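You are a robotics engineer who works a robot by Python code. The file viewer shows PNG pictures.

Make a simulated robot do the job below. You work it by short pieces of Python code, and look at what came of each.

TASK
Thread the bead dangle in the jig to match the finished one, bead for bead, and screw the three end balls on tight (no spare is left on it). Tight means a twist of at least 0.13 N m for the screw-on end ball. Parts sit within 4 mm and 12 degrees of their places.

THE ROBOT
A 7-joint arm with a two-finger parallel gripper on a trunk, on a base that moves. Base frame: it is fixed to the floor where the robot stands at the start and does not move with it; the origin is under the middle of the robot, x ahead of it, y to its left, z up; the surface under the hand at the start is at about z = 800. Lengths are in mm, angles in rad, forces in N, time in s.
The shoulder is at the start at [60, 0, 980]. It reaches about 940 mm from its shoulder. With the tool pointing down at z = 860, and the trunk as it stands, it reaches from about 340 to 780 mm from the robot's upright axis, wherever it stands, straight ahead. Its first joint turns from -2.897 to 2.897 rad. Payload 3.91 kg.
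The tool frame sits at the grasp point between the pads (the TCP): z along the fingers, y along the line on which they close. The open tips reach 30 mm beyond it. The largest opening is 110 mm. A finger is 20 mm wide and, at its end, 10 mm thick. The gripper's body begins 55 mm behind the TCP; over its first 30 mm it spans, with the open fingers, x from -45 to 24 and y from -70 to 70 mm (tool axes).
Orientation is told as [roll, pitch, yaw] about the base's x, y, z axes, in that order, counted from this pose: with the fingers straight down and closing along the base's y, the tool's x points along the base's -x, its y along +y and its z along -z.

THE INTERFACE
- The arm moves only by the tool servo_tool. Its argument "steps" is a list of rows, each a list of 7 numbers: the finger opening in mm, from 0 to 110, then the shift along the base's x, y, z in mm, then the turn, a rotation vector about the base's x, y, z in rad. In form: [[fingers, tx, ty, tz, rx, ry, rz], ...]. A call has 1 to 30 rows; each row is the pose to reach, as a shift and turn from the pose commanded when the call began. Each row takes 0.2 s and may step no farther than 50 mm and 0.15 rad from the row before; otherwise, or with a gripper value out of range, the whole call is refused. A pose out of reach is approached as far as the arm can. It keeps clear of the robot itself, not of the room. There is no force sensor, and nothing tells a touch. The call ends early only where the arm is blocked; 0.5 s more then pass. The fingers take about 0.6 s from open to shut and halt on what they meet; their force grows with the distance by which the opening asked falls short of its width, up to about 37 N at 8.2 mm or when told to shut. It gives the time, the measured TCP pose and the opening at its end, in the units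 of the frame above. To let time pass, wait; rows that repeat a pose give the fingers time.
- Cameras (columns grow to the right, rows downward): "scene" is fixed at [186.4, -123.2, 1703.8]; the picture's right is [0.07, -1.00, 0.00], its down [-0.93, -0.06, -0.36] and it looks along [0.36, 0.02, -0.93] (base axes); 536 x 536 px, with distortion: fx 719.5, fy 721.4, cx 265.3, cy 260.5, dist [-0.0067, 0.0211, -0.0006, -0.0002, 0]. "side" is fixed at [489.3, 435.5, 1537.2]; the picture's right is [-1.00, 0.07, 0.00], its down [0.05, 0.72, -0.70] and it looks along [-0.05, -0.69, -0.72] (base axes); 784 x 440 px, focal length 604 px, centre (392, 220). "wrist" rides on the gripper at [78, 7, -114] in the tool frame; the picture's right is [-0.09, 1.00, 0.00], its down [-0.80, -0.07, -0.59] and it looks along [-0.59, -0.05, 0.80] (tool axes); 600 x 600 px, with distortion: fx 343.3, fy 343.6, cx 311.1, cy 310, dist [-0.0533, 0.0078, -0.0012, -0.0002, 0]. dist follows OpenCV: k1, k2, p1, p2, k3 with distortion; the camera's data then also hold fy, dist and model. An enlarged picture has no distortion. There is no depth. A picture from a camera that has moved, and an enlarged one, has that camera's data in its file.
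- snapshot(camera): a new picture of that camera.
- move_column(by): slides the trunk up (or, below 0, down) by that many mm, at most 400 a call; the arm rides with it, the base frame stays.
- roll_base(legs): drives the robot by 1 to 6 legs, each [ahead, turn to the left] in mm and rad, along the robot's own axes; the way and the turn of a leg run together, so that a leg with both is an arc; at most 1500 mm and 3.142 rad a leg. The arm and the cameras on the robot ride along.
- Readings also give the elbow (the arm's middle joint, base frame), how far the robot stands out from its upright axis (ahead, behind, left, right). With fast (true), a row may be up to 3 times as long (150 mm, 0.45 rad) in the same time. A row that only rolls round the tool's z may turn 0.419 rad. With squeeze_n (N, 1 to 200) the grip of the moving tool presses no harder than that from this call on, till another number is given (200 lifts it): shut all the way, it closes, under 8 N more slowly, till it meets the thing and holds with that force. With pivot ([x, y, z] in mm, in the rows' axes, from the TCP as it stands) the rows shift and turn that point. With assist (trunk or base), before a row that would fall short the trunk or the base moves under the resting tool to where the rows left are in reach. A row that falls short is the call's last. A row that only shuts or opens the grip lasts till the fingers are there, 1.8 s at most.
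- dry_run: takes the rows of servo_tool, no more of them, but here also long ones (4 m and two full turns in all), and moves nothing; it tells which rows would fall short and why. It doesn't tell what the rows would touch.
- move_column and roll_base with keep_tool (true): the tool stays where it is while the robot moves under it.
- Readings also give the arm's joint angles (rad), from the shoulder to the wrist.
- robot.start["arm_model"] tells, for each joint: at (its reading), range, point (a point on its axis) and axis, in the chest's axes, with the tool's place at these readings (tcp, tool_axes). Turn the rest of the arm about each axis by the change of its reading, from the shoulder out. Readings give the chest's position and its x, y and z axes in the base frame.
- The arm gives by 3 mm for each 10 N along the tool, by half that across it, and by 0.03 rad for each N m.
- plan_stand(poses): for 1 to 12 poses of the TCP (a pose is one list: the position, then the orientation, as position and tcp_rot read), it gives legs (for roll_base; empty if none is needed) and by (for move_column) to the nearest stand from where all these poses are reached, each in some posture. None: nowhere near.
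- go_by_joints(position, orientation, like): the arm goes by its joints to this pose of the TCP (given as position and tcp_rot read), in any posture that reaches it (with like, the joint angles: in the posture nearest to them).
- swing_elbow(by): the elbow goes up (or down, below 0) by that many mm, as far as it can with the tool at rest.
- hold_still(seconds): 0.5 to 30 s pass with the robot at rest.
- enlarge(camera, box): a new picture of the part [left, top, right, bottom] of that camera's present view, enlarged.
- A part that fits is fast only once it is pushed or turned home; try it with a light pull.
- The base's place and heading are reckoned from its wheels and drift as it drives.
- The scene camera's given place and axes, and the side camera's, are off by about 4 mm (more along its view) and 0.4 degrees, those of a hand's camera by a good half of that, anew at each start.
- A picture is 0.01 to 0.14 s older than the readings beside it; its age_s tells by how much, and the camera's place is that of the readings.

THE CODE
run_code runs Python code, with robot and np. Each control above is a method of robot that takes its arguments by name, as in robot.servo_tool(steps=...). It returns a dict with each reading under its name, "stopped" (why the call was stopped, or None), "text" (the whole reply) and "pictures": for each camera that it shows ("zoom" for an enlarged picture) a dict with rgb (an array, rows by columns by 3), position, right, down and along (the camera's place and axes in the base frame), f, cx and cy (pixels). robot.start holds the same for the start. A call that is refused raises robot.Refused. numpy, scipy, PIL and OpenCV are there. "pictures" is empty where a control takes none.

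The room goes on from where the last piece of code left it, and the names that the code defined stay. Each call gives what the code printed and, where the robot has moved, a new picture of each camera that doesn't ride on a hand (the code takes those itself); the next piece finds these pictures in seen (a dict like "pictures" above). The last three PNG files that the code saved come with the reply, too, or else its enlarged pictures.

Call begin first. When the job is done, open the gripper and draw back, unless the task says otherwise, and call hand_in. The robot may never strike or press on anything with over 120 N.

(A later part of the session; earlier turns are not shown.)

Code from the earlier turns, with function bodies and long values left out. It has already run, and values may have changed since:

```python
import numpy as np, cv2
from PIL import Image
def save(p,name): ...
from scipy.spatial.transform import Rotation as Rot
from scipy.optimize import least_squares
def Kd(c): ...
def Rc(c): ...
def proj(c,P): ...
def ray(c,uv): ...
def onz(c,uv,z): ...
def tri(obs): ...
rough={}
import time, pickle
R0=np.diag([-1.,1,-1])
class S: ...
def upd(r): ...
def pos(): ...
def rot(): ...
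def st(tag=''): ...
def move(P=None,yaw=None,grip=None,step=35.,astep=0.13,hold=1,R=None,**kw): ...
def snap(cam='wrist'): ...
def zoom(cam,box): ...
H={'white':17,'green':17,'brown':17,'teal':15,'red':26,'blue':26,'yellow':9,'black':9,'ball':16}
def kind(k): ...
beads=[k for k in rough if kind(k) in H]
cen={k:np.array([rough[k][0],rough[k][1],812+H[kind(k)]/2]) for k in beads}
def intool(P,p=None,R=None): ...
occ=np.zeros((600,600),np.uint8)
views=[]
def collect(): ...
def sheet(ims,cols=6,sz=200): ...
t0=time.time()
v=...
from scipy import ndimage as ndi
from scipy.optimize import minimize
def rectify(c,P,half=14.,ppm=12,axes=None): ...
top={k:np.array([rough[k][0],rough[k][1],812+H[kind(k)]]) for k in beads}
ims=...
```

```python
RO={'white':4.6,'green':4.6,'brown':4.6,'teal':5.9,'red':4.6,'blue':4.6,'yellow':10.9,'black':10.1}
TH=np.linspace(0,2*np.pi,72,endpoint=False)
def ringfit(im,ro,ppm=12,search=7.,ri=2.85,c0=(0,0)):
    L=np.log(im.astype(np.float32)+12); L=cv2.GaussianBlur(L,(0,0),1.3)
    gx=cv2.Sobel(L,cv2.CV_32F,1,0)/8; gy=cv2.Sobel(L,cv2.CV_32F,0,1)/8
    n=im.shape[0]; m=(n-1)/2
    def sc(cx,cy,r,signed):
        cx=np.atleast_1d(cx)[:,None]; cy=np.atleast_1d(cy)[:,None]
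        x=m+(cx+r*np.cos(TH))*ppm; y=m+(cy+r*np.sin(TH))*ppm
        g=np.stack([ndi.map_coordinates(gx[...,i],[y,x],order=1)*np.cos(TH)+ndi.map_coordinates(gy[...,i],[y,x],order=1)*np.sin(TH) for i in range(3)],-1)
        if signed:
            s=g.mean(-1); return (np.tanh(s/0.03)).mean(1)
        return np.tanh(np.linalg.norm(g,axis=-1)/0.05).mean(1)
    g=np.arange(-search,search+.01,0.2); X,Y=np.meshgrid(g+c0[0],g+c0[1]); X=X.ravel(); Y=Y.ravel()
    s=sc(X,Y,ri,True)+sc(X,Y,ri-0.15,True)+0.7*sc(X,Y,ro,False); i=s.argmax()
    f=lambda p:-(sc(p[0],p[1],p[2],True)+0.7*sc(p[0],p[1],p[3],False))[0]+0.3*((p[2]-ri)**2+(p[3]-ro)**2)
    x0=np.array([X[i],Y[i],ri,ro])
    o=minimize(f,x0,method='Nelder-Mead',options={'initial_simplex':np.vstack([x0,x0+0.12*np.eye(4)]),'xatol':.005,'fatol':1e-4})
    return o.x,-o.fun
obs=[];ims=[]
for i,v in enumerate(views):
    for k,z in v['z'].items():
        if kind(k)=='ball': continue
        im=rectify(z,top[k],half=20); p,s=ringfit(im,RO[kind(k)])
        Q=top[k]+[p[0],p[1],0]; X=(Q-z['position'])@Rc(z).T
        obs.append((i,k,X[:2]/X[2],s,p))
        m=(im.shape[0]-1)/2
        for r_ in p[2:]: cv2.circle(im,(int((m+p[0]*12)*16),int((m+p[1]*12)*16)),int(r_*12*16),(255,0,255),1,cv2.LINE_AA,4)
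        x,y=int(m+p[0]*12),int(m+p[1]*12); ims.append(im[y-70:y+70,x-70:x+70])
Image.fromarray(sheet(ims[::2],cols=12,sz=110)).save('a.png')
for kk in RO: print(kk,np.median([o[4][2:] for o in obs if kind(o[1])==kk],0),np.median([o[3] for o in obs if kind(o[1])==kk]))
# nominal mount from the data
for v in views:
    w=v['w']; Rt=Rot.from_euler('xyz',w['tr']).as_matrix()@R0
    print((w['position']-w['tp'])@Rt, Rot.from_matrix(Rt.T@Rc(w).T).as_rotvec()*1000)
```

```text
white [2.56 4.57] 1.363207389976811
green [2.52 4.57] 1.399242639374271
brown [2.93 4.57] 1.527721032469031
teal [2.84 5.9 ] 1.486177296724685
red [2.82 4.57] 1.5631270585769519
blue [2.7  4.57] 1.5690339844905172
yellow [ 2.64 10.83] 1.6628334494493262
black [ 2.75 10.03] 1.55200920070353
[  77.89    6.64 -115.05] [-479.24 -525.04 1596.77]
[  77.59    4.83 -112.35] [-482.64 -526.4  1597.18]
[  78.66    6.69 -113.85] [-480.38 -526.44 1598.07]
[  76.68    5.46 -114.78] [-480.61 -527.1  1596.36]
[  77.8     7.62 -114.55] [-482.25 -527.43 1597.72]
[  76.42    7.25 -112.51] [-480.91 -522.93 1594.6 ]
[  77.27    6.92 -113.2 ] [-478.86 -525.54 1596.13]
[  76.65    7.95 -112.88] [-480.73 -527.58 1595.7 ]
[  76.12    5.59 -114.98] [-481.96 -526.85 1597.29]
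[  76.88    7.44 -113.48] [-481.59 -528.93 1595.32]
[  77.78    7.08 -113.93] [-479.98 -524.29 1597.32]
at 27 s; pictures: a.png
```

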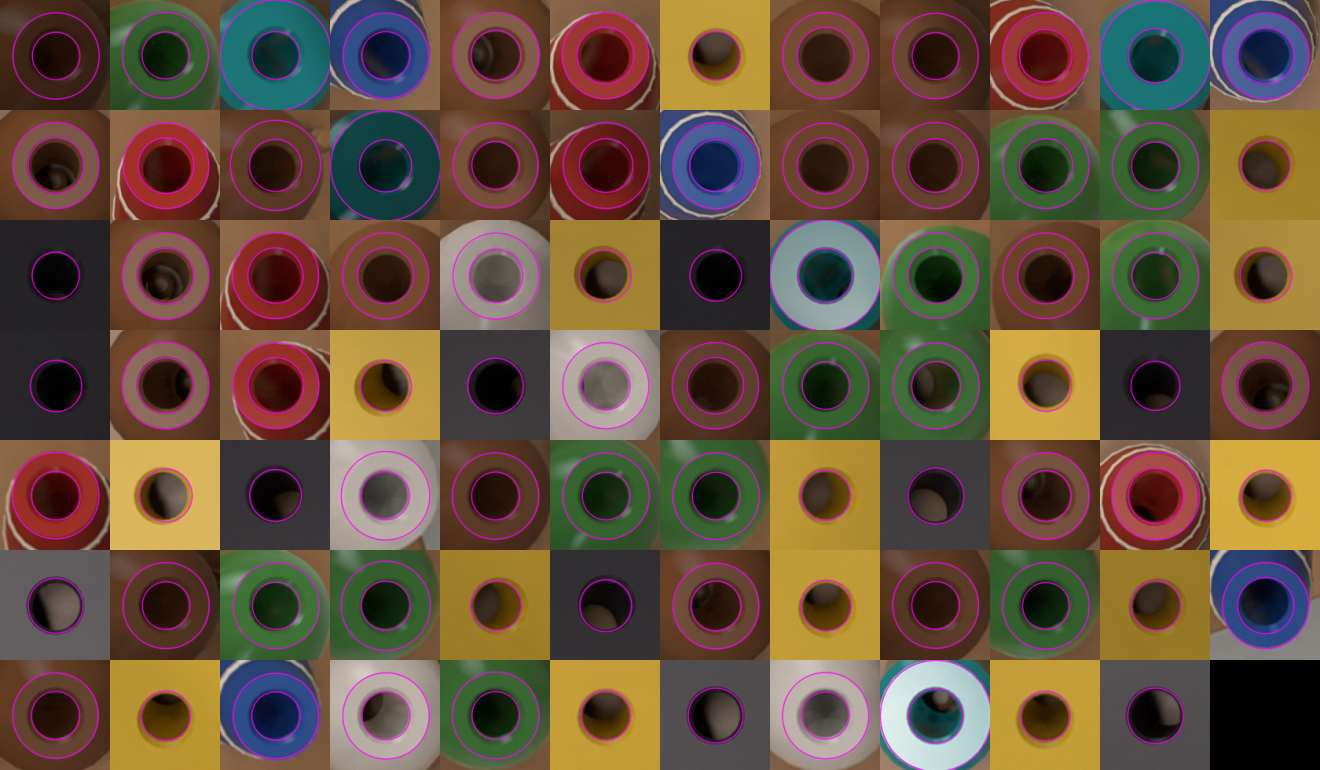

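```python
keys=sorted({o[1] for o in obs}); ki={k:i for i,k in enumerate(keys)}
I=np.array([o[0] for o in obs]); J=np.array([ki[o[1]] for o in obs]); U=np.array([o[2] for o in obs])
CP=np.array([v['w']['position'] for v in views]); CR=np.array([Rc(v['w']) for v in views])
def resid(x,free=False,sp=0.7,sr=0.002):
    dt=x[:3]; dR=Rot.from_rotvec(x[3:6]/1000).as_matrix(); Pn=x[6:6+3*len(keys)].reshape(-1,3)
    X=np.einsum('nij,nj->ni',CR[I],Pn[J]-CP[I])
    ex=[]
    if free:
        e=x[6+3*len(keys):].reshape(-1,6)
        X=X-e[I,:3]; X=Rot.from_rotvec(e[I,3:]/1000).apply(X)
        ex=list((e[:,:3]/sp).ravel())+list((e[:,3:]/1000/sr).ravel())
    X=(X-dt)@dR.T
    r=(X[:,:2]/X[:,2:]-U)*X[:,2:]/0.08
    return np.r_[r.ravel(),ex,dt/2.5,x[3:6]/4]
x0=np.r_[np.zeros(6),np.array([top[k] for k in keys]).ravel()]
o=least_squares(resid,x0,loss='soft_l1'); print(o.x[:6],'rms mm',np.sqrt(np.mean(resid(o.x)[:2*len(I)]**2))*0.08)
xa=o.x
o=least_squares(resid,np.r_[xa,np.zeros(6*len(views))],args=(True,),loss='soft_l1'); print(o.x[:6],'rms mm',np.sqrt(np.mean(resid(o.x,True)[:2*len(I)]**2))*0.08)
print(o.x[6+3*len(keys):].reshape(-1,6))
for k in keys: print(k,xa[6+3*ki[k]:9+3*ki[k]],o.x[6+3*ki[k]:9+3*ki[k]])
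xb=o.x
```

```text
[ 2.66  5.04 -9.    9.77  4.58 12.19] rms mm 0.5802228824685917
[0.69 0.69 0.54 2.57 1.53 0.99] rms mm 0.07277147129371693
[[ 0.45 -0.21  0.82  2.03  0.3  -0.43]
 [ 0.37  0.64 -0.35  0.15 -0.44  0.7 ]
 [ 0.21  1.02 -0.2   0.33 -1.34  0.73]
 [ 0.58 -0.23  0.2  -0.75 -0.06 -0.26]
 [-0.67  0.22 -0.11  0.41 -0.37  1.17]
 [-0.77 -0.09 -0.31 -0.7   0.71 -0.44]
 [-0.    0.68  0.05  1.13 -0.05  1.03]
 [-0.93 -0.55  0.64 -0.79  1.06 -0.76]
 [-0.15 -0.8  -0.23 -0.56  0.29 -0.88]
 [ 0.67 -0.23 -0.24 -0.65  0.68 -0.68]
 [-0.08 -0.02  0.15  0.53 -0.48  0.24]]
black1 [ 531.4  -158.5   829.05] [ 530.79 -157.84  820.14]
black2 [480.07 -99.7  828.07] [480.7  -99.33 820.02]
blue1 [628.9  -48.1  845.14] [628.9  -49.37 835.67]
blue2 [555.35  18.2  843.13] [556.07  16.19 835.96]
blue3 [487.93 -42.84 844.47] [488.68 -43.3  835.97]
brown1 [602.32 -80.6  835.26] [601.72 -81.44 826.88]
brown2 [530.95 -57.1  835.1 ] [531.27 -57.59 826.87]
brown3 [ 476.84 -138.85  835.58] [ 477.64 -137.8   827.11]
green1 [ 591.97 -160.51  836.32] [ 591.01 -160.49  826.87]
green2 [607.95  -8.06 836.92] [608.35  -9.29 826.63]
green3 [ 494.29 -168.74  836.8 ] [ 493.99 -168.27  827.05]
red1 [586.17 -34.05 845.41] [586.26 -35.1  835.94]
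red2 [ 506.19 -131.91  844.75] [ 506.45 -131.38  836.09]
teal1 [ 561.64 -108.72  833.44] [ 561.38 -108.87  825.05]
teal2 [518.63 -94.56 833.39] [518.88 -94.52 825.08]
white1 [649.3  -12.87 839.66] [651.09 -14.61 826.4 ]
white2 [ 592.91 -121.23  836.23] [ 592.14 -121.46  827.11]
white3 [558.15 -20.65 836.11] [558.56 -21.49 826.84]
yellow1 [ 580.69 -196.91  829.58] [ 579.15 -197.09  819.03]
yellow2 [560.09 -72.78 827.48] [560.08 -73.38 818.99]
yellow3 [513.26 -10.07 827.59] [513.98 -10.88 819.1 ]
at 27 s; pictures: none, as the robot has not moved
```

```python
cmds=[([560,-90,920],-0.33),([600,-60,900],-0.33),([520,-90,900],-0.33),([550,-110,910],-1.1),([545,-115,900],-1.9),([520,-100,930],-2.5),([550,-90,990],-1.5),([560,-80,960],0.3),([560,-50,905],0.6),([545,-50,905],1.3),([540,-80,980],1.6)]
# pure-vision camera poses with the map held fixed
MAP={k:xb[6+3*ki[k]:9+3*ki[k]].copy() for k in keys}
def pnp(i):
    m=I==i; Pn=np.array([MAP[keys[j]] for j in J[m]])
    def f(x):
        X=(Pn-CP[i]-x[:3])@(Rot.from_rotvec(x[3:]/1000).as_matrix()@CR[i]).T
        return ((X[:,:2]/X[:,2:]-U[m])*X[:,2:]/0.08).ravel()
    x=least_squares(f,np.zeros(6),loss='soft_l1').x
    return CP[i]+x[:3],Rot.from_rotvec(x[3:]/1000).as_matrix()@CR[i]
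VP=[pnp(i) for i in range(len(views))]
t_nom=np.array([77.3,6.7,-113.8]); R_nom=Rot.from_rotvec(np.array([-480.9,-526.1,1596.6])/1000)
def handeye(TP,TR,name):
    def f(x,out=False):
        t=t_nom+x[:3]; Rm=(R_nom*Rot.from_rotvec(x[3:6]/1000)).as_matrix(); G=Rot.from_rotvec(x[6:9]/1000).as_matrix(); c0=np.array([550,-85,830.])
        E=[]
        for (cp,cr),tp,tr in zip(VP,TP,TR):
            cp=G@(cp-c0)*(1+x[12]/1000)+c0+x[9:12]; Rt=G@cr.T@Rm.T; p=cp-Rt@t
            E.append(np.r_[p-tp,Rot.from_matrix(Rt@(tr@R0).T).as_rotvec()*1000])
        E=np.array(E)
        if out: return E
        return np.r_[(E/[.5,.5,.5,2,2,2]).ravel(),x[:3]/2.5,x[3:6]/4]
    x=least_squares(f,np.zeros(13)).x; E=f(x,True); print(name,x); print(E); print('std',E.std(0)); return x,E
xc,Ec=handeye([np.array(c[0],float) for c in cmds],[Rot.from_euler('z',c[1]).as_matrix() for c in cmds],'cmd')
xr,Er=handeye([v['w']['tp'] for v in views],[Rot.from_euler('xyz',v['w']['tr']).as_matrix() for v in views],'read')
TRp=[CR[i].T@R_nom.as_matrix().T for i in range(len(views))]
xp,Ep=handeye([CP[i]-TRp[i]@t_nom for i in range(len(views))],[T@R0 for T in TRp],'pic')
```

```text
cmd [-0.87  0.75 -0.21 -4.96 -3.41  0.8  -0.55 -0.23 -1.4  -0.33 -0.4   1.48 -5.5 ]
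[[-1.11 -0.93 -0.77 -0.24 -1.04 -2.45]
 [-0.77  0.86 -0.34  1.62 -1.88 -1.48]
 [-0.14  1.56  0.86  2.   -0.52 -1.85]
 [ 0.43 -0.41  0.57  0.51  1.76 -0.21]
 [-0.29 -0.98  0.49  1.66 -1.03  1.14]
 [-0.59 -0.85  0.49  1.17  0.85  0.22]
 [ 0.78  0.23  0.49 -1.57  0.03 -1.58]
 [ 0.38  0.18 -0.02 -0.43 -2.89  1.29]
 [-0.95 -0.53 -0.65 -0.54  0.54  0.5 ]
 [-0.26  0.29 -0.23 -1.51 -3.54  1.21]
 [ 2.53  0.59 -0.91 -0.88  2.64  2.5 ]]
std [0.98 0.78 0.59 1.23 1.8  1.51]
read [-0.48  0.6  -0.07 -2.5   0.45 -4.04  0.08  0.33  3.75  0.23  0.24 -2.    9.95]
[[-0.15  0.55  0.41 -1.09 -0.43 -0.5 ]
 [ 0.03 -0.75 -0.96  0.77 -1.25  0.48]
 [-0.92  0.38  0.59  1.14  0.11  0.11]
 [-0.32 -0.63  0.52  0.11  1.17 -0.24]
 [ 0.51  0.44  0.88 -2.09  0.45  0.1 ]
 [-0.07  0.08 -1.24  0.46 -2.76  2.19]
 [ 0.26 -0.05  0.39  0.53  2.12  1.38]
 [ 0.57  0.26 -1.4  -0.95 -0.01 -0.76]
 [ 1.09 -0.49  0.73  1.38  0.24 -1.54]
 [-1.03  0.89 -0.33  0.69 -2.82 -0.82]
 [ 0.02 -0.67  0.42 -0.78  1.76  0.45]]
std [0.59 0.53 0.79 1.04 1.55 1.  ]
pic [-0.72  0.67  0.06 -2.55 -1.75 -0.87 -0.    0.08 -0.24  0.01  0.01 -1.02  4.69]
[[ 0.55  0.27 -0.68 -1.53 -2.31 -0.64]
 [ 0.6   0.43  0.54  0.02  0.15  0.83]
 [ 0.59  0.07  0.67  0.93 -0.28  1.5 ]
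 [ 0.49  0.4  -0.43  0.8   0.51 -0.25]
 [-0.63  0.14  0.13 -0.42  0.12  1.29]
 [-0.22  0.96  0.15  0.43 -0.86 -0.76]
 [ 0.05 -0.57  0.76 -1.05  0.85  0.84]
 [ 0.04 -1.12 -0.75 -0.24  0.94 -1.24]
 [-0.7  -0.49 -0.44  0.19  0.65 -0.89]
 [-0.83 -0.08 -0.1  -1.24 -0.99 -1.33]
 [ 0.07 -0.02  0.14  0.83  0.71  0.52]]
std [0.51 0.54 0.5  0.83 0.95 0.99]
at 27 s; pictures: none, as the robot has not moved
```

```python
move([520,-120,1040],yaw=0.3)
jv=[]
def jigcollect():
    w=snap(); v={'w':w,'z':[]}
    pts=np.array([[482-3,-211+5,812],[447-3,-315-5,812],[525,-222,812],[490,-335,812],[497,-236,930],[485,-272,965],[473,-308,930]])
    uv=proj(w,pts); lo=np.clip(uv.min(0)-15,0,600); hi=np.clip(uv.max(0)+15,0,600); c=(lo+hi)/2; h=max(hi-lo)/2
    c=np.clip(c,h,600-h)
    v['all']=zoom('wrist',[c[0]-h,c[1]-h,c[0]+h,c[1]+h])
    for p in [[495,-237,922],[483,-273,956],[471,-309,922]]:
        c=proj(w,p)
        c=np.clip(c,50,550); v['z'].append(zoom('wrist',[c[0]-50,c[1]-50,c[0]+50,c[1]+50]))
    jv.append(v); return v
move([490,-272,1020],yaw=-0.33,hold=3); v=jigcollect(); st()
save(v['w'],'a.png'); save(v['all'],'b.png'); Image.fromarray(sheet([z['rgb'] for z in v['z']],cols=3,sz=450)).save('c.png')
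```

```text
t 31.2 pos [491.0, -273.1, 1018.6] rot [-0.002, -0.002, -0.332] w 110.0 stop None cmd [ 490. -272. 1020.] j [0.335, 0.377, -0.302, 1.599, 0.117, 1.182, -0.328]
at 31 s; pictures: scene, side, a.png, b.png, c.png
```

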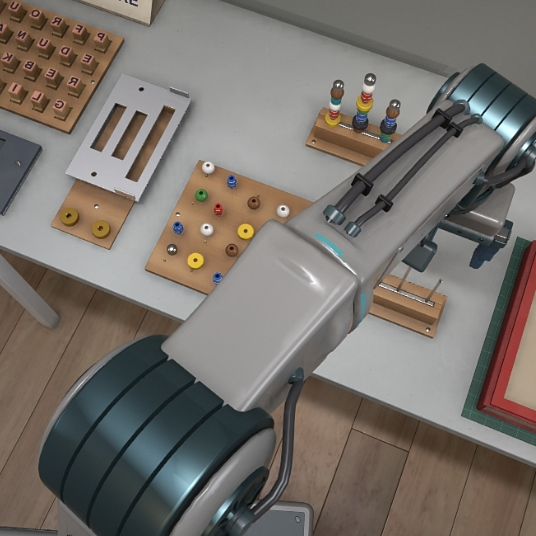

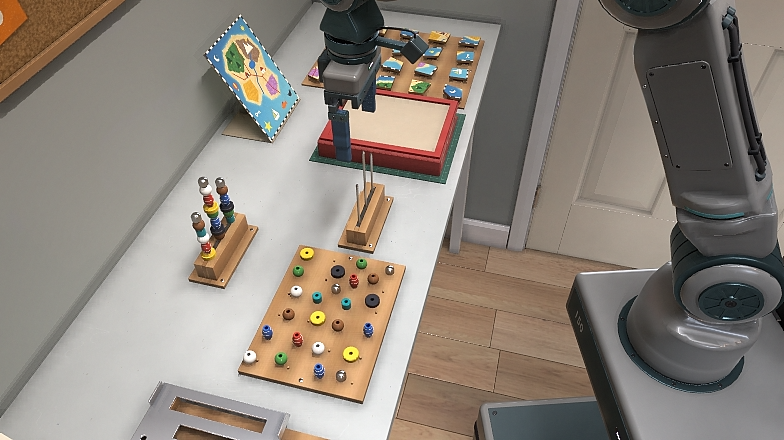

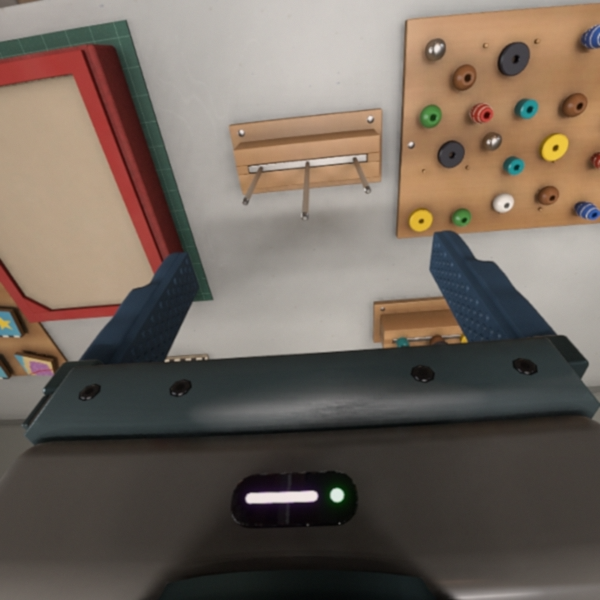

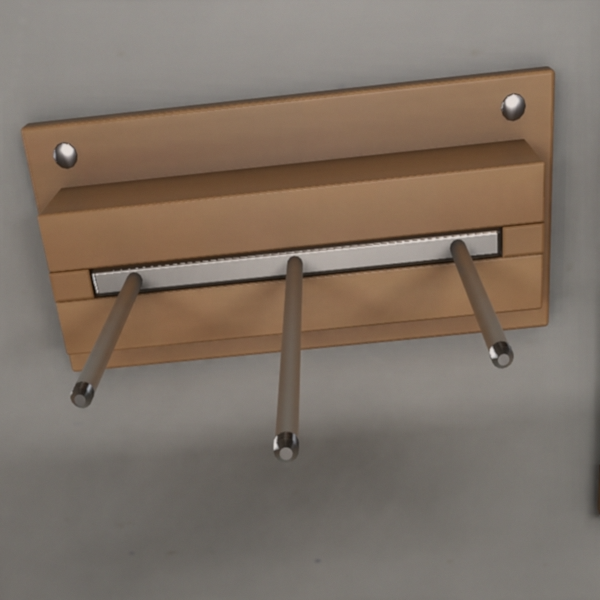

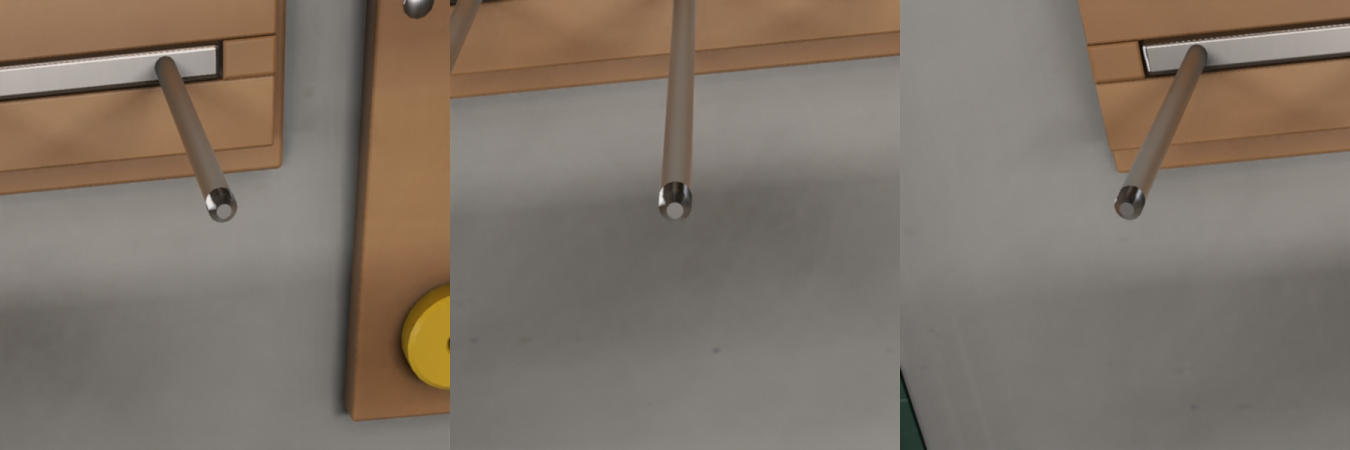

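```python
v=collect(); jv[-1]['vi']=len(views)-1; print(len(v['z']))
for P,yaw in [([470,-255,1012],-0.33),([485,-272,1015],-1.1),([490,-240,1015],-1.9),([490,-255,1015],0.5),([490,-250,1015],1.24),([500,-240,1030],-2.5)]:
    move(P,yaw=yaw,hold=3); jigcollect(); v=collect(); jv[-1]['vi']=len(views)-1; st(len(v['z']))
Image.fromarray(sheet([v['w']['rgb'] for v in jv],cols=4,sz=330)).save('a.png')
Image.fromarray(sheet([z['rgb'][200:400,200:400] for v in jv for z in v['z']],cols=6,sz=200)).save('b.png')
Image.fromarray(sheet([v['all']['rgb'] for v in jv[1:]],cols=3,sz=450)).save('c.png')
```

```text
10
11 t 32.2 pos [470.4, -255.4, 1011.7] rot [-0.004, -0.002, -0.332] w 110.0 stop None cmd [ 470. -255. 1012.] j [0.312, 0.314, -0.302, 1.71, 0.099, 1.129, -0.311]
2 t 34.0 pos [483.9, -271.7, 1015.6] rot [-0.005, 0.0, -1.102] w 110.0 stop None cmd [ 485. -272. 1015.] j [0.237, 0.386, -0.433, 1.618, 0.168, 1.178, 0.394]
3 t 36.1 pos [490.4, -240.2, 1014.6] rot [-0.006, -0.001, -1.899] w 110.0 stop None cmd [ 490. -240. 1015.] j [0.068, 0.375, -0.571, 1.66, 0.215, 1.175, 1.21]
8 t 40.6 pos [489.7, -253.7, 1014.5] rot [0.0, -0.002, 0.502] w 110.0 stop None cmd [ 490. -255. 1015.] j [0.428, 0.346, -0.138, 1.641, 0.052, 1.159, -1.079]
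12 t 42.5 pos [488.7, -250.4, 1014.2] rot [0.003, 0.0, 1.24] w 110.0 stop None cmd [ 490. -250. 1015.] j [0.52, 0.339, -0.01, 1.648, 0.003, 1.157, -1.77]
10 t 46.6 pos [499.1, -238.5, 1027.5] rot [-0.001, 0.002, -2.826] w 110.0 stop None cmd [ 500. -240. 1030.] j [1.278, 1.347, 2.023, 1.611, -1.306, 1.998, -3.014]
at 47 s; pictures: scene, side, a.png, b.png, c.png
```

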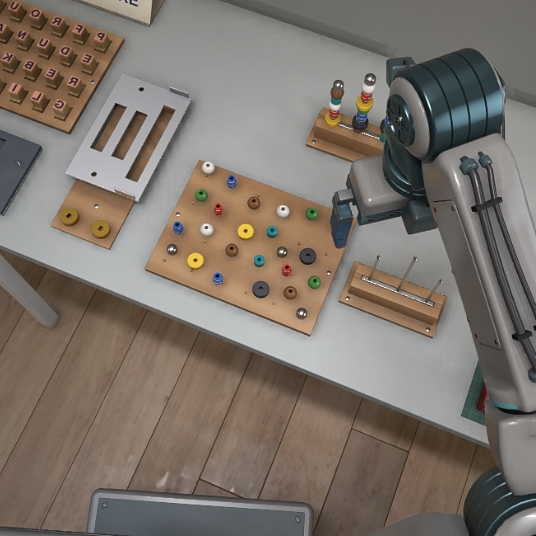

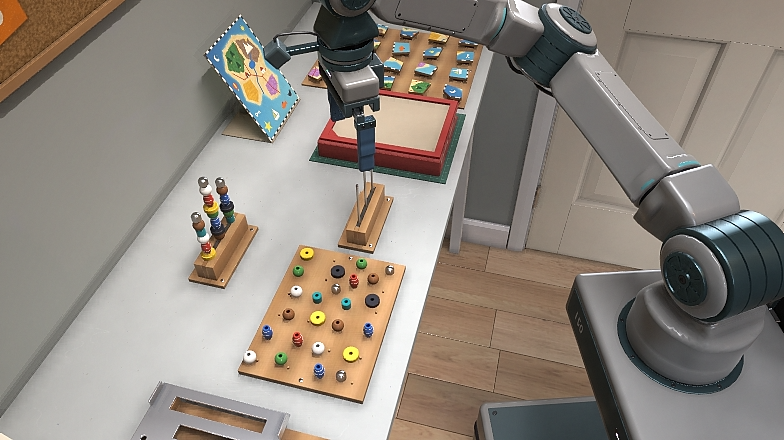

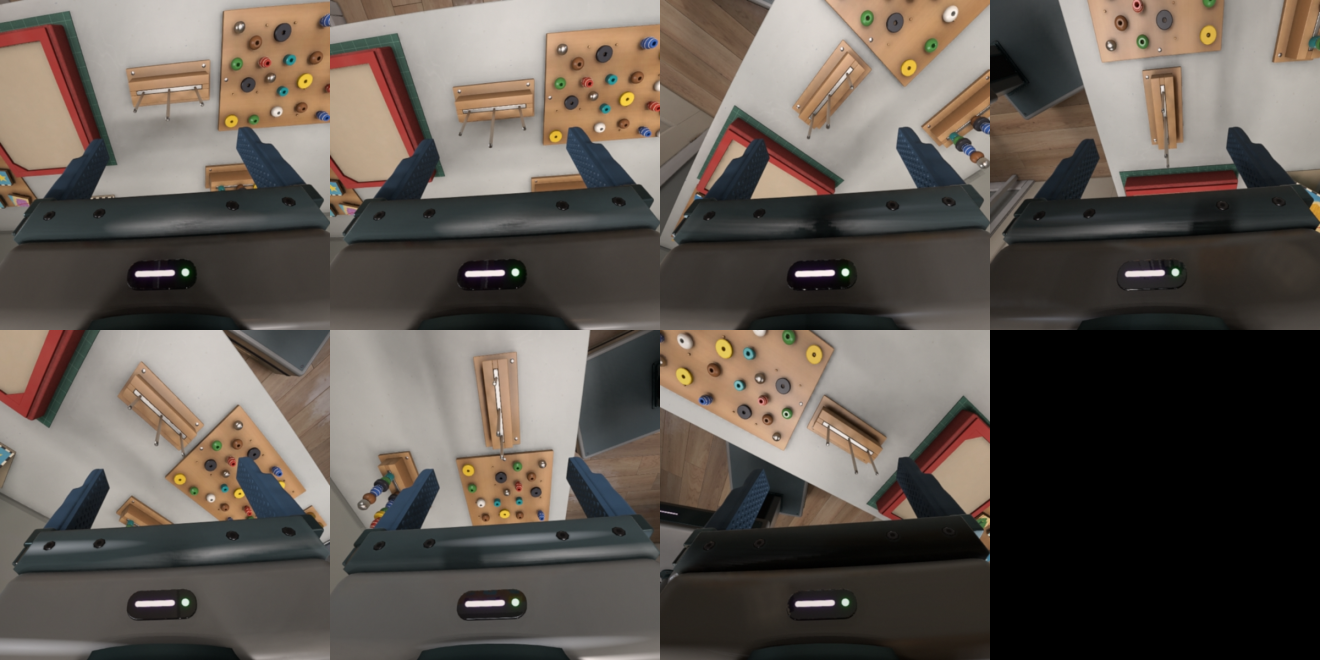

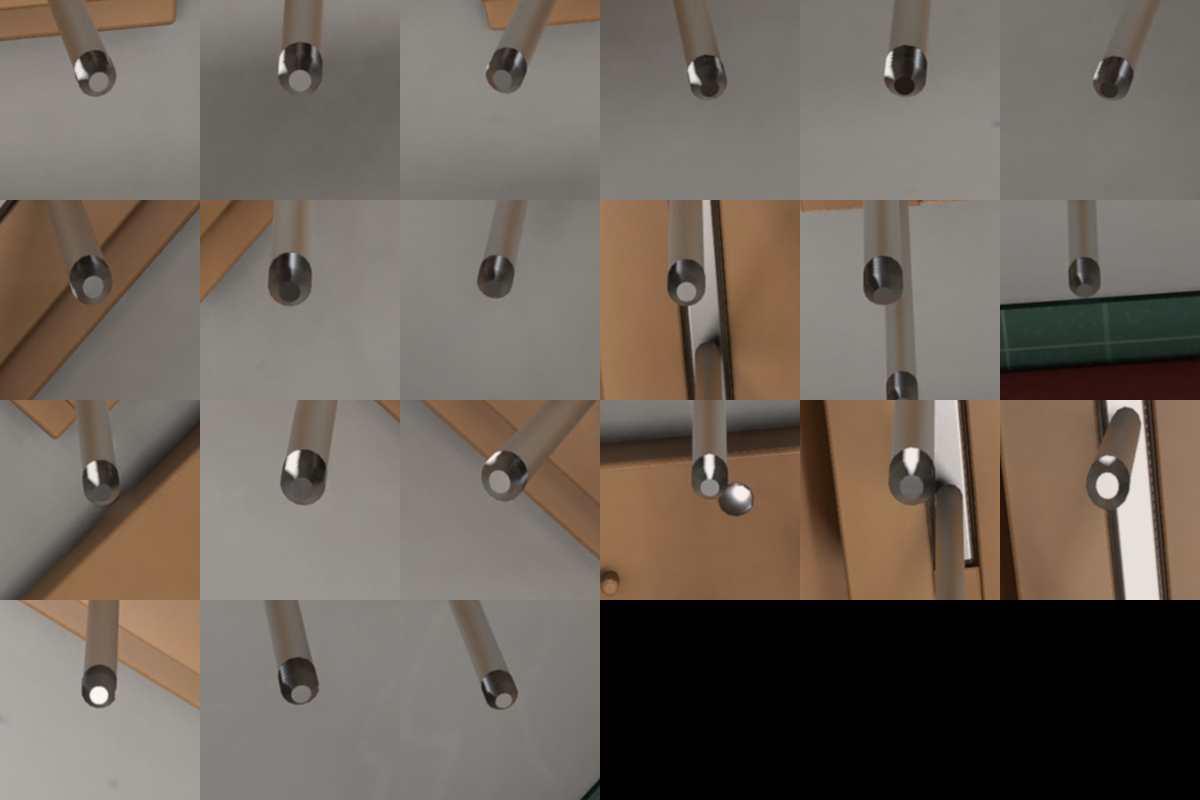

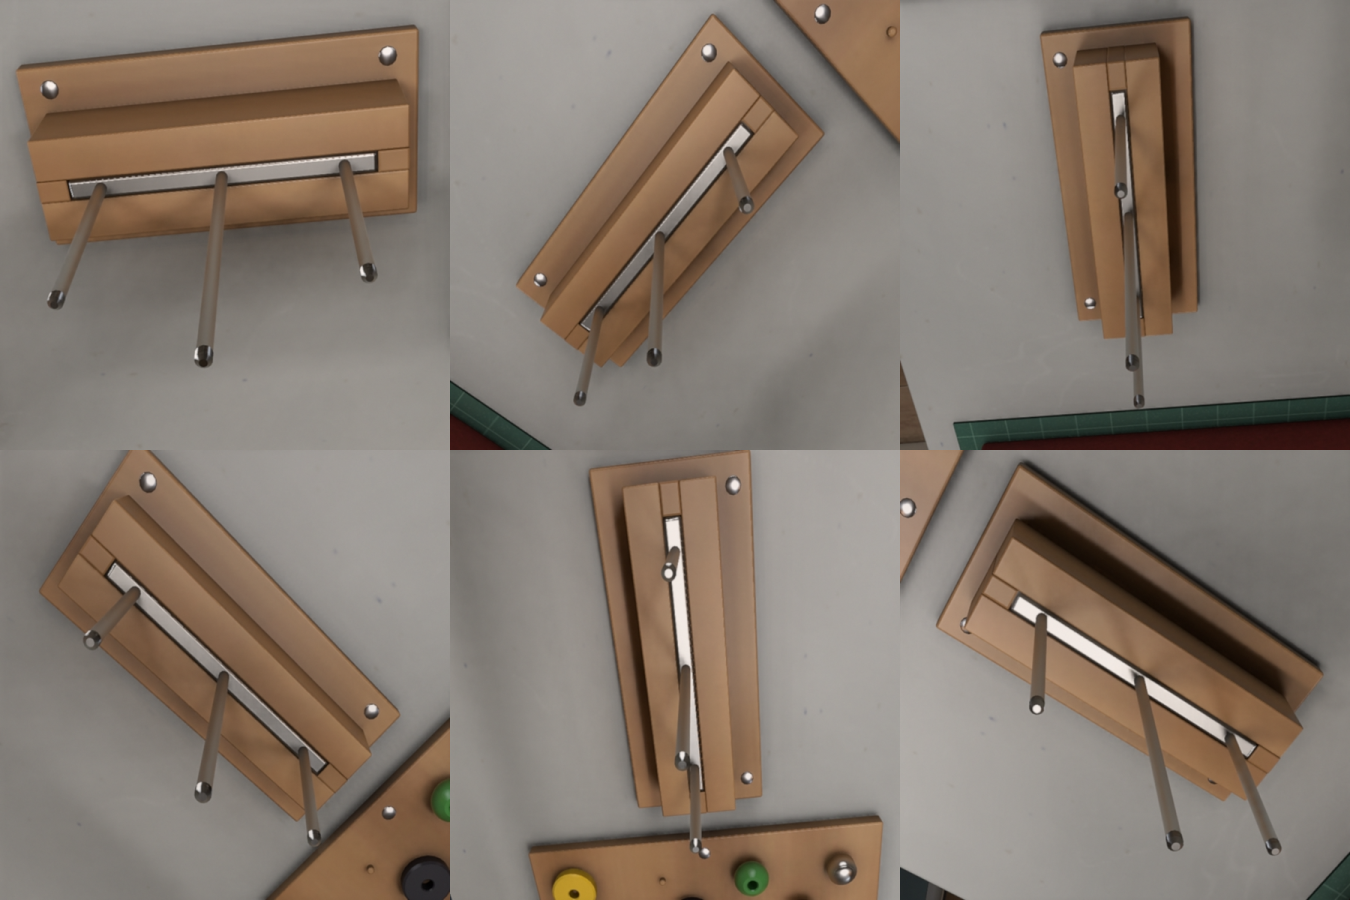

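```python
print(S.last['text'])
S.cp=pos(); S.cR=rot()
move([500,-238,1060]); st()
move(yaw=2.4); st()
move(yaw=1.2); st()
move(yaw=-0.33); st(); print(S.last['text'])
```

```text
time: 46.6
position: [499.1, -238.5, 1027.5]
tcp_rot: [-0.001, 0.002, -2.826]
gripper_width: 110.0
joint angles: [1.278, 1.347, 2.023, 1.611, -1.306, 1.998, -3.014]
elbow: [198.6, -342.1, 1076.5]
out of reach, approached as far as the arm can: row 18 (row 18: joint 6, 7 at its end (1 is at the shoulder); short by 2.0 mm and 0.07 rad)
joints allow a turn about the tool's z of: [6.283, 0.0]
trunk travel left (down, up): [-425.0, 185.0]
robot x, y, heading: [1.2, 1.6, 0.005]
stands out: [599.0, 250.0, 258.0, 410.0]
chest position: [-0.4, -0.7, 977.4]
chest axes: [[1.0, -0.0001, -0.0001], [0.0001, 1.0, 0.0001], [0.0001, -0.0001, 1.0]]
 t 47.4 pos [497.4, -236.0, 1040.9] rot [0.002, 0.001, -2.83] w 110.0 stop None cmd [ 500. -238. 1060.] j [1.272, 1.321, 2.03, 1.593, -1.286, 2.007, -3.009]
 t 49.8 pos [499.3, -236.6, 1041.3] rot [0.003, 0.0, 2.396] w 110.0 stop None cmd [ 500. -238. 1060.] j [1.377, 0.995, 1.7, 1.59, -0.991, 1.67, -2.115]
 t 52.2 pos [500.3, -238.3, 1038.6] rot [0.003, 0.001, 1.199] w 110.0 stop None cmd [ 500. -238. 1060.] j [1.381, 0.812, 1.503, 1.587, -0.808, 1.513, -1.044]
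 t 54.9 pos [498.3, -238.1, 1038.5] rot [0.004, 0.003, -0.337] w 110.0 stop None cmd [ 500. -238. 1060.] j [1.3, 0.574, 1.178, 1.593, -0.536, 1.344, 0.284]
time: 54.9
position: [498.3, -238.1, 1038.5]
tcp_rot: [0.004, 0.003, -0.337]
gripper_width: 110.0
joint angles: [1.3, 0.574, 1.178, 1.593, -0.536, 1.344, 0.284]
elbow: [151.9, -199.5, 1291.7]
joints allow a turn about the tool's z of: [2.967, -3.665]
trunk travel left (down, up): [-425.0, 185.0]
robot x, y, heading: [1.2, 1.6, 0.005]
stands out: [546.0, 250.0, 258.0, 308.0]
chest position: [-0.3, -0.9, 980.3]
chest axes: [[1.0, 0.0, 0.0], [0.0, 1.0, 0.0001], [0.0, -0.0001, 1.0]]
at 55 s; pictures: scene, side
```

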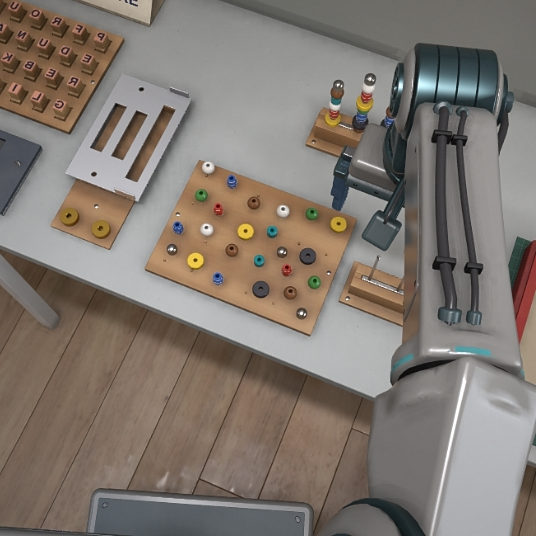

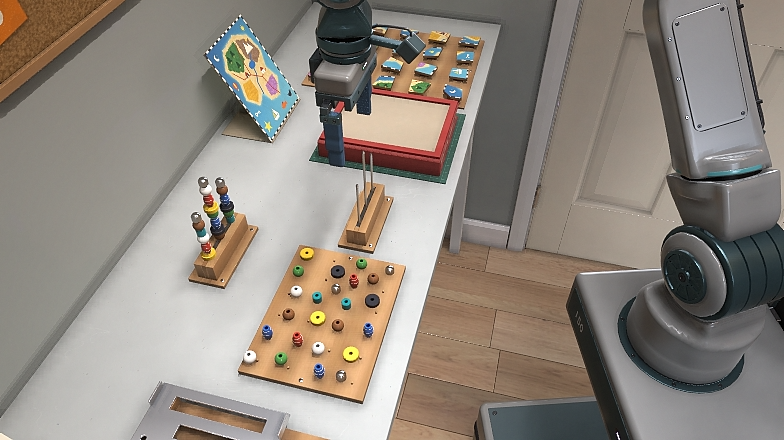

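```python
def move(P=None,yaw=None,grip=None,step=35.,astep=0.13,hold=1,tilt=None,**kw):
    P=S.cp.copy() if P is None else np.array(P,float)
    y1=S.yaw if yaw is None else yaw; t1=S.tilt.copy() if tilt is None else np.array(tilt,float)
    g=S.grip if grip is None else grip
    p0,y0,t0=S.cp.copy(),S.yaw,S.tilt.copy()
    d=P-p0
    n=int(max(1,np.ceil(np.linalg.norm(d)/step),np.ceil((abs(y1-y0)+np.linalg.norm(t1-t0))/astep)))
    fr=[(i+1)/n for i in range(n)]+[1.]*hold
    Rf=lambda f:Rot.from_rotvec(np.r_[t0+(t1-t0)*f,0])*Rot.from_euler('z',y0+(y1-y0)*f)
    f0=0
    while fr:
        m=30
        while abs(y1-y0)*(fr[:m][-1]-f0)>2.8: m-=1
        ch,fr=fr[:m],fr[m:]
        rows=[[float(g)]+list(map(float,d*(f-f0)))+list(map(float,(Rf(f)*Rf(f0).inv()).as_rotvec())) for f in ch]
        r=upd(robot.servo_tool(steps=rows,**kw)); f0=ch[-1]
        S.cp=p0+d*f0; S.yaw=y0+(y1-y0)*f0; S.tilt=t0+(t1-t0)*f0; S.grip=g
        if r['stopped'] or 'out of reach' in r['text']:
            sync(); raise RuntimeError('SHORT/STOPPED\n'+r['text'])
    return r
def sync():
    S.cp=pos(); e=S.last['tcp_rot']; S.yaw=e[2]+2*np.pi*round((S.yaw-e[2])/(2*np.pi))
    S.tilt=(rot()*Rot.from_euler('z',-e[2])).as_rotvec()[:2]
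S.yaw=-0.33
upd(robot.swing_elbow(by=70)); print(S.last['text']); sync()
move([490,-255,1025],yaw=-0.33,tilt=[0,0],hold=3); st()
```

```text
time: 56.4
position: [499.0, -236.7, 1039.0]
tcp_rot: [0.006, 0.003, -0.334]
gripper_width: 110.0
joint angles: [0.791, 0.344, 0.379, 1.592, -0.127, 1.232, -0.056]
elbow: [182.4, -103.0, 1322.5]
out of reach, approached as far as the arm can: row 1
trunk travel left (down, up): [-425.0, 185.0]
robot x, y, heading: [1.2, 1.6, 0.005]
stands out: [549.0, 250.0, 258.0, 308.0]
chest position: [-0.1, -0.5, 979.9]
chest axes: [[1.0, 0.0, -0.0002], [0.0, 1.0, -0.0003], [0.0002, 0.0003, 1.0]]
 t 57.3 pos [487.9, -258.9, 1025.4] rot [-0.004, -0.002, -0.328] w 110.0 stop None cmd [ 490. -255. 1025.] j [0.824, 0.354, 0.367, 1.616, -0.136, 1.194, -0.101]
at 57 s; pictures: scene, side
```

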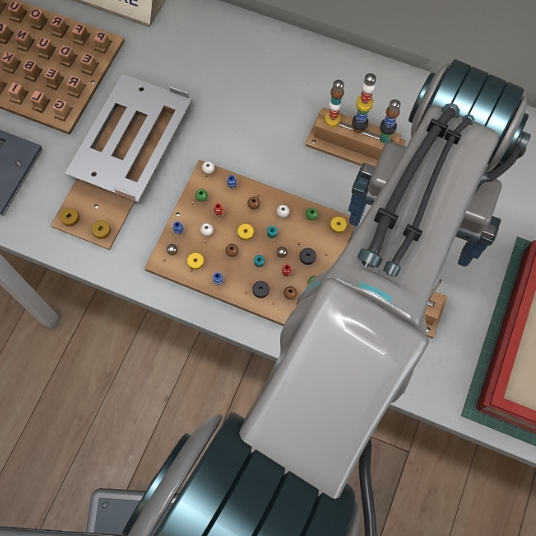

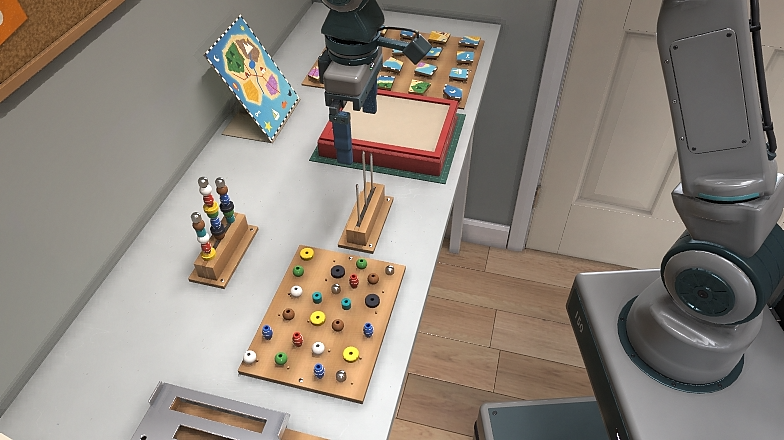

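```python
def nrm(z,Q):
    X=(np.array(Q)-z['position'])@Rc(z).T; return X[:2]/X[2]
def pixn(z,uv): return np.array([(uv[0]-z['cx'])/z['f'],(uv[1]-z['cy'])/z['f']])
for i,v in enumerate(views):
    if i<11: continue
    for k,z in v['z'].items():
        if kind(k)=='ball': continue
        im=rectify(z,MAP[k],half=18); p,s=ringfit(im,RO[kind(k)],search=4.)
        if s>1.0: obs.append((i,k,nrm(z,MAP[k]+[p[0],p[1],0]),s,p))
tipuv=[[(98,81),(100,81),(102,81)],[(108,88),(104,86),(109,89)],[(93,86),(90,91),(94,87)],[(86,91),(82,95),(84,89)],[(102,93),(102,91),(99,81)],[(109,87),(110,87),(107,85)],[(99,95),(100,94),(103,101)]]
for v,t in zip(jv,tipuv):
    for k,z,uv in zip(['tL','tM','tR'],v['z'],t): obs.append((v['vi'],k,pixn(z,np.array(uv)+200),1,None))
init=dict(MAP); init.update(tL=[495,-237,922],tM=[483,-273,956],tR=[471,-309,922])
keys=sorted({o[1] for o in obs}); ki={k:i for i,k in enumerate(keys)}
I=np.array([o[0] for o in obs]); J=np.array([ki[o[1]] for o in obs]); U=np.array([o[2] for o in obs])
CP=np.array([v['w']['position'] for v in views]); CR=np.array([Rc(v['w']) for v in views]); NV=len(views); NK=len(keys)
Rn=R_nom.as_matrix()
TRp=np.array([CR[i].T@Rn.T for i in range(NV)]); TPp=CP-TRp@t_nom
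TRr=np.array([Rot.from_euler('xyz',v['w']['tr']).as_matrix()@R0 for v in views]); TPr=np.array([v['w']['tp'] for v in views])
def full(x,out=False):
    t=t_nom+x[:3]; Rm=(R_nom*Rot.from_rotvec(x[3:6]/1000)).as_matrix(); Pn=x[6:6+3*NK].reshape(-1,3); e=x[6+3*NK:].reshape(-1,6)
    tp=TPp+e[:,:3]; tr=Rot.from_rotvec(e[:,3:]/1000).as_matrix()@TRp
    cp=tp+tr@t; cr=np.transpose(tr@Rm,(0,2,1))
    X=np.einsum('nij,nj->ni',cr[I],Pn[J]-cp[I]); r=(X[:,:2]/X[:,2:]-U)*X[:,2:]
    er=np.c_[tp-TPr,Rot.from_matrix(tr@np.transpose(TRr,(0,2,1))).as_rotvec()*1000]
    if out: return r,e,er,cp,cr
    rr=r.ravel()/0.08; rr=np.sign(rr)*np.sqrt(4*(np.sqrt(1+rr**2/2)-1))
    zz=[(Pn[ki[k],2]-np.mean([Pn[ki[j],2] for j in keys if kind(j)==kind(k)]))/0.1 for k in keys if k[0]!='t' or k[:4]=='teal']
    return np.r_[rr,(e/[.55,.55,.55,1.1,1.1,1.1]).ravel(),(er/[.8,.8,.8,1.7,1.7,1.7]).ravel(),x[:3]/2,x[3:6]/4,zz]
o=least_squares(full,np.r_[np.zeros(6),np.array([init[k] for k in keys],float).ravel(),np.zeros(6*NV)])
xf=o.x; r,e,er,cpv,crv=full(xf,True); cov=np.linalg.inv(o.jac.T@o.jac)
print('mount',xf[:6],'sd',np.sqrt(np.diag(cov))[:6],'rms',r.std(),'pic',e.std(0),'read',er.std(0))
MAP={k:xf[6+3*ki[k]:9+3*ki[k]].copy() for k in keys}
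for k in keys: print(k,MAP[k],np.abs(r[J==ki[k]]).max().round(2),(J==ki[k]).sum())
T_cam=t_nom+xf[:3]; R_cam=(R_nom*Rot.from_rotvec(xf[3:6]/1000)).as_matrix()
print(np.linalg.norm(MAP['tL'][:2]-MAP['tM'][:2]),np.linalg.norm(MAP['tR'][:2]-MAP['tM'][:2]))
```

```text
mount [-0.83  0.69 -0.11 -2.87 -2.53  0.81] sd [0.17 0.16 2.   0.44 0.78 0.98] rms 0.07114684712853485 pic [0.47 0.49 0.59 0.56 0.66 1.05] read [0.66 0.6  0.76 0.81 0.9  0.92]
black1 [ 530.73 -158.05  819.41] 0.4 14
black2 [480.54 -99.17 819.56] 0.33 12
blue1 [629.04 -49.37 835.57] 0.37 6
blue2 [556.29  16.48 835.63] 0.15 5
blue3 [488.62 -43.03 835.57] 0.16 8
brown1 [601.81 -81.43 826.65] 0.27 12
brown2 [531.28 -57.43 826.57] 0.1 12
brown3 [ 477.4  -137.7   826.68] 0.08 12
green1 [ 590.94 -160.57  826.65] 0.07 10
green2 [608.52  -9.21 826.57] 0.08 7
green3 [ 493.75 -168.24  826.67] 0.07 11
red1 [586.41 -34.98 835.71] 0.09 7
red2 [ 506.28 -131.32  835.7 ] 0.14 13
tL [ 494.49 -236.53  923.03] 0.07 7
tM [ 482.34 -272.46  957.36] 0.08 7
tR [ 470.09 -308.55  923.05] 0.13 7
teal1 [ 561.37 -108.85  824.69] 0.24 15
teal2 [518.8 -94.4 824.7] 0.24 15
white1 [651.19 -14.61 826.62] 0.03 2
white2 [ 592.19 -121.53  826.71] 0.16 12
white3 [558.68 -21.31 826.62] 0.06 9
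yellow1 [ 579.   -197.13  818.88] 0.06 10
yellow2 [560.11 -73.29 818.75] 0.15 12
yellow3 [514.04 -10.59 818.81] 0.19 8
37.929419338822 38.1112163409965
at 57 s; pictures: none, as the robot has not moved
```

```python
def camc(p):
    "picture with the calibrated camera mount"
    Rt=Rc(p).T@Rn.T; tp=p['position']-Rt@t_nom
    q=dict(p); q['position']=tp+Rt@T_cam; M=(Rt@R_cam).T; q['right'],q['down'],q['along']=M; q['Tp']=tp; q['TR']=Rt
    return q
def toolcam(p):
    q=dict(p); q['position']=T_cam.copy(); q['right'],q['down'],q['along']=R_cam.T; return q
move([560,-290,1030],yaw=-0.33,hold=2)
fz={};ims=[]
for g in [110,60,24]:
    move(grip=g,hold=4); w=snap(); st()
    for s in (-1,1):
        c=proj(toolcam(w),[0,s*(g/2+3),22]); z=zoom('wrist',[c[0]-50,c[1]-50,c[0]+50,c[1]+50]); fz[g,s]=(z,S.last['gripper_width'])
        im=np.clip((z['rgb']/255.)**0.6*255,0,255).astype(np.uint8)
        for x in (-10,10):
            for y in (0,10):
                u=proj(toolcam(z),[x,s*(g/2+y),30]); cv2.circle(im,(int(u[0]),int(u[1])),3,(255,0,0),-1)
        ims.append(im)
for i,n in enumerate('abc'): Image.fromarray(np.hstack(ims[2*i:2*i+2])).save(n+'.png')
```

```text
t 59.5 pos [557.6, -289.6, 1030.0] rot [-0.004, -0.002, -0.328] w 110.0 stop None cmd [ 560. -290. 1030.] j [0.738, 0.564, 0.342, 1.281, -0.188, 1.326, -0.075]
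 t 61.1 pos [559.5, -291.3, 1028.6] rot [-0.004, -0.002, -0.328] w 60.0 stop None cmd [ 560. -290. 1030.] j [0.738, 0.564, 0.342, 1.281, -0.188, 1.326, -0.075]
 t 62.5 pos [559.6, -291.3, 1028.5] rot [-0.004, -0.002, -0.328] w 23.8 stop None cmd [ 560. -290. 1030.] j [0.738, 0.564, 0.342, 1.281, -0.188, 1.326, -0.075]
at 63 s; pictures: scene, side, a.png, b.png, c.png
```

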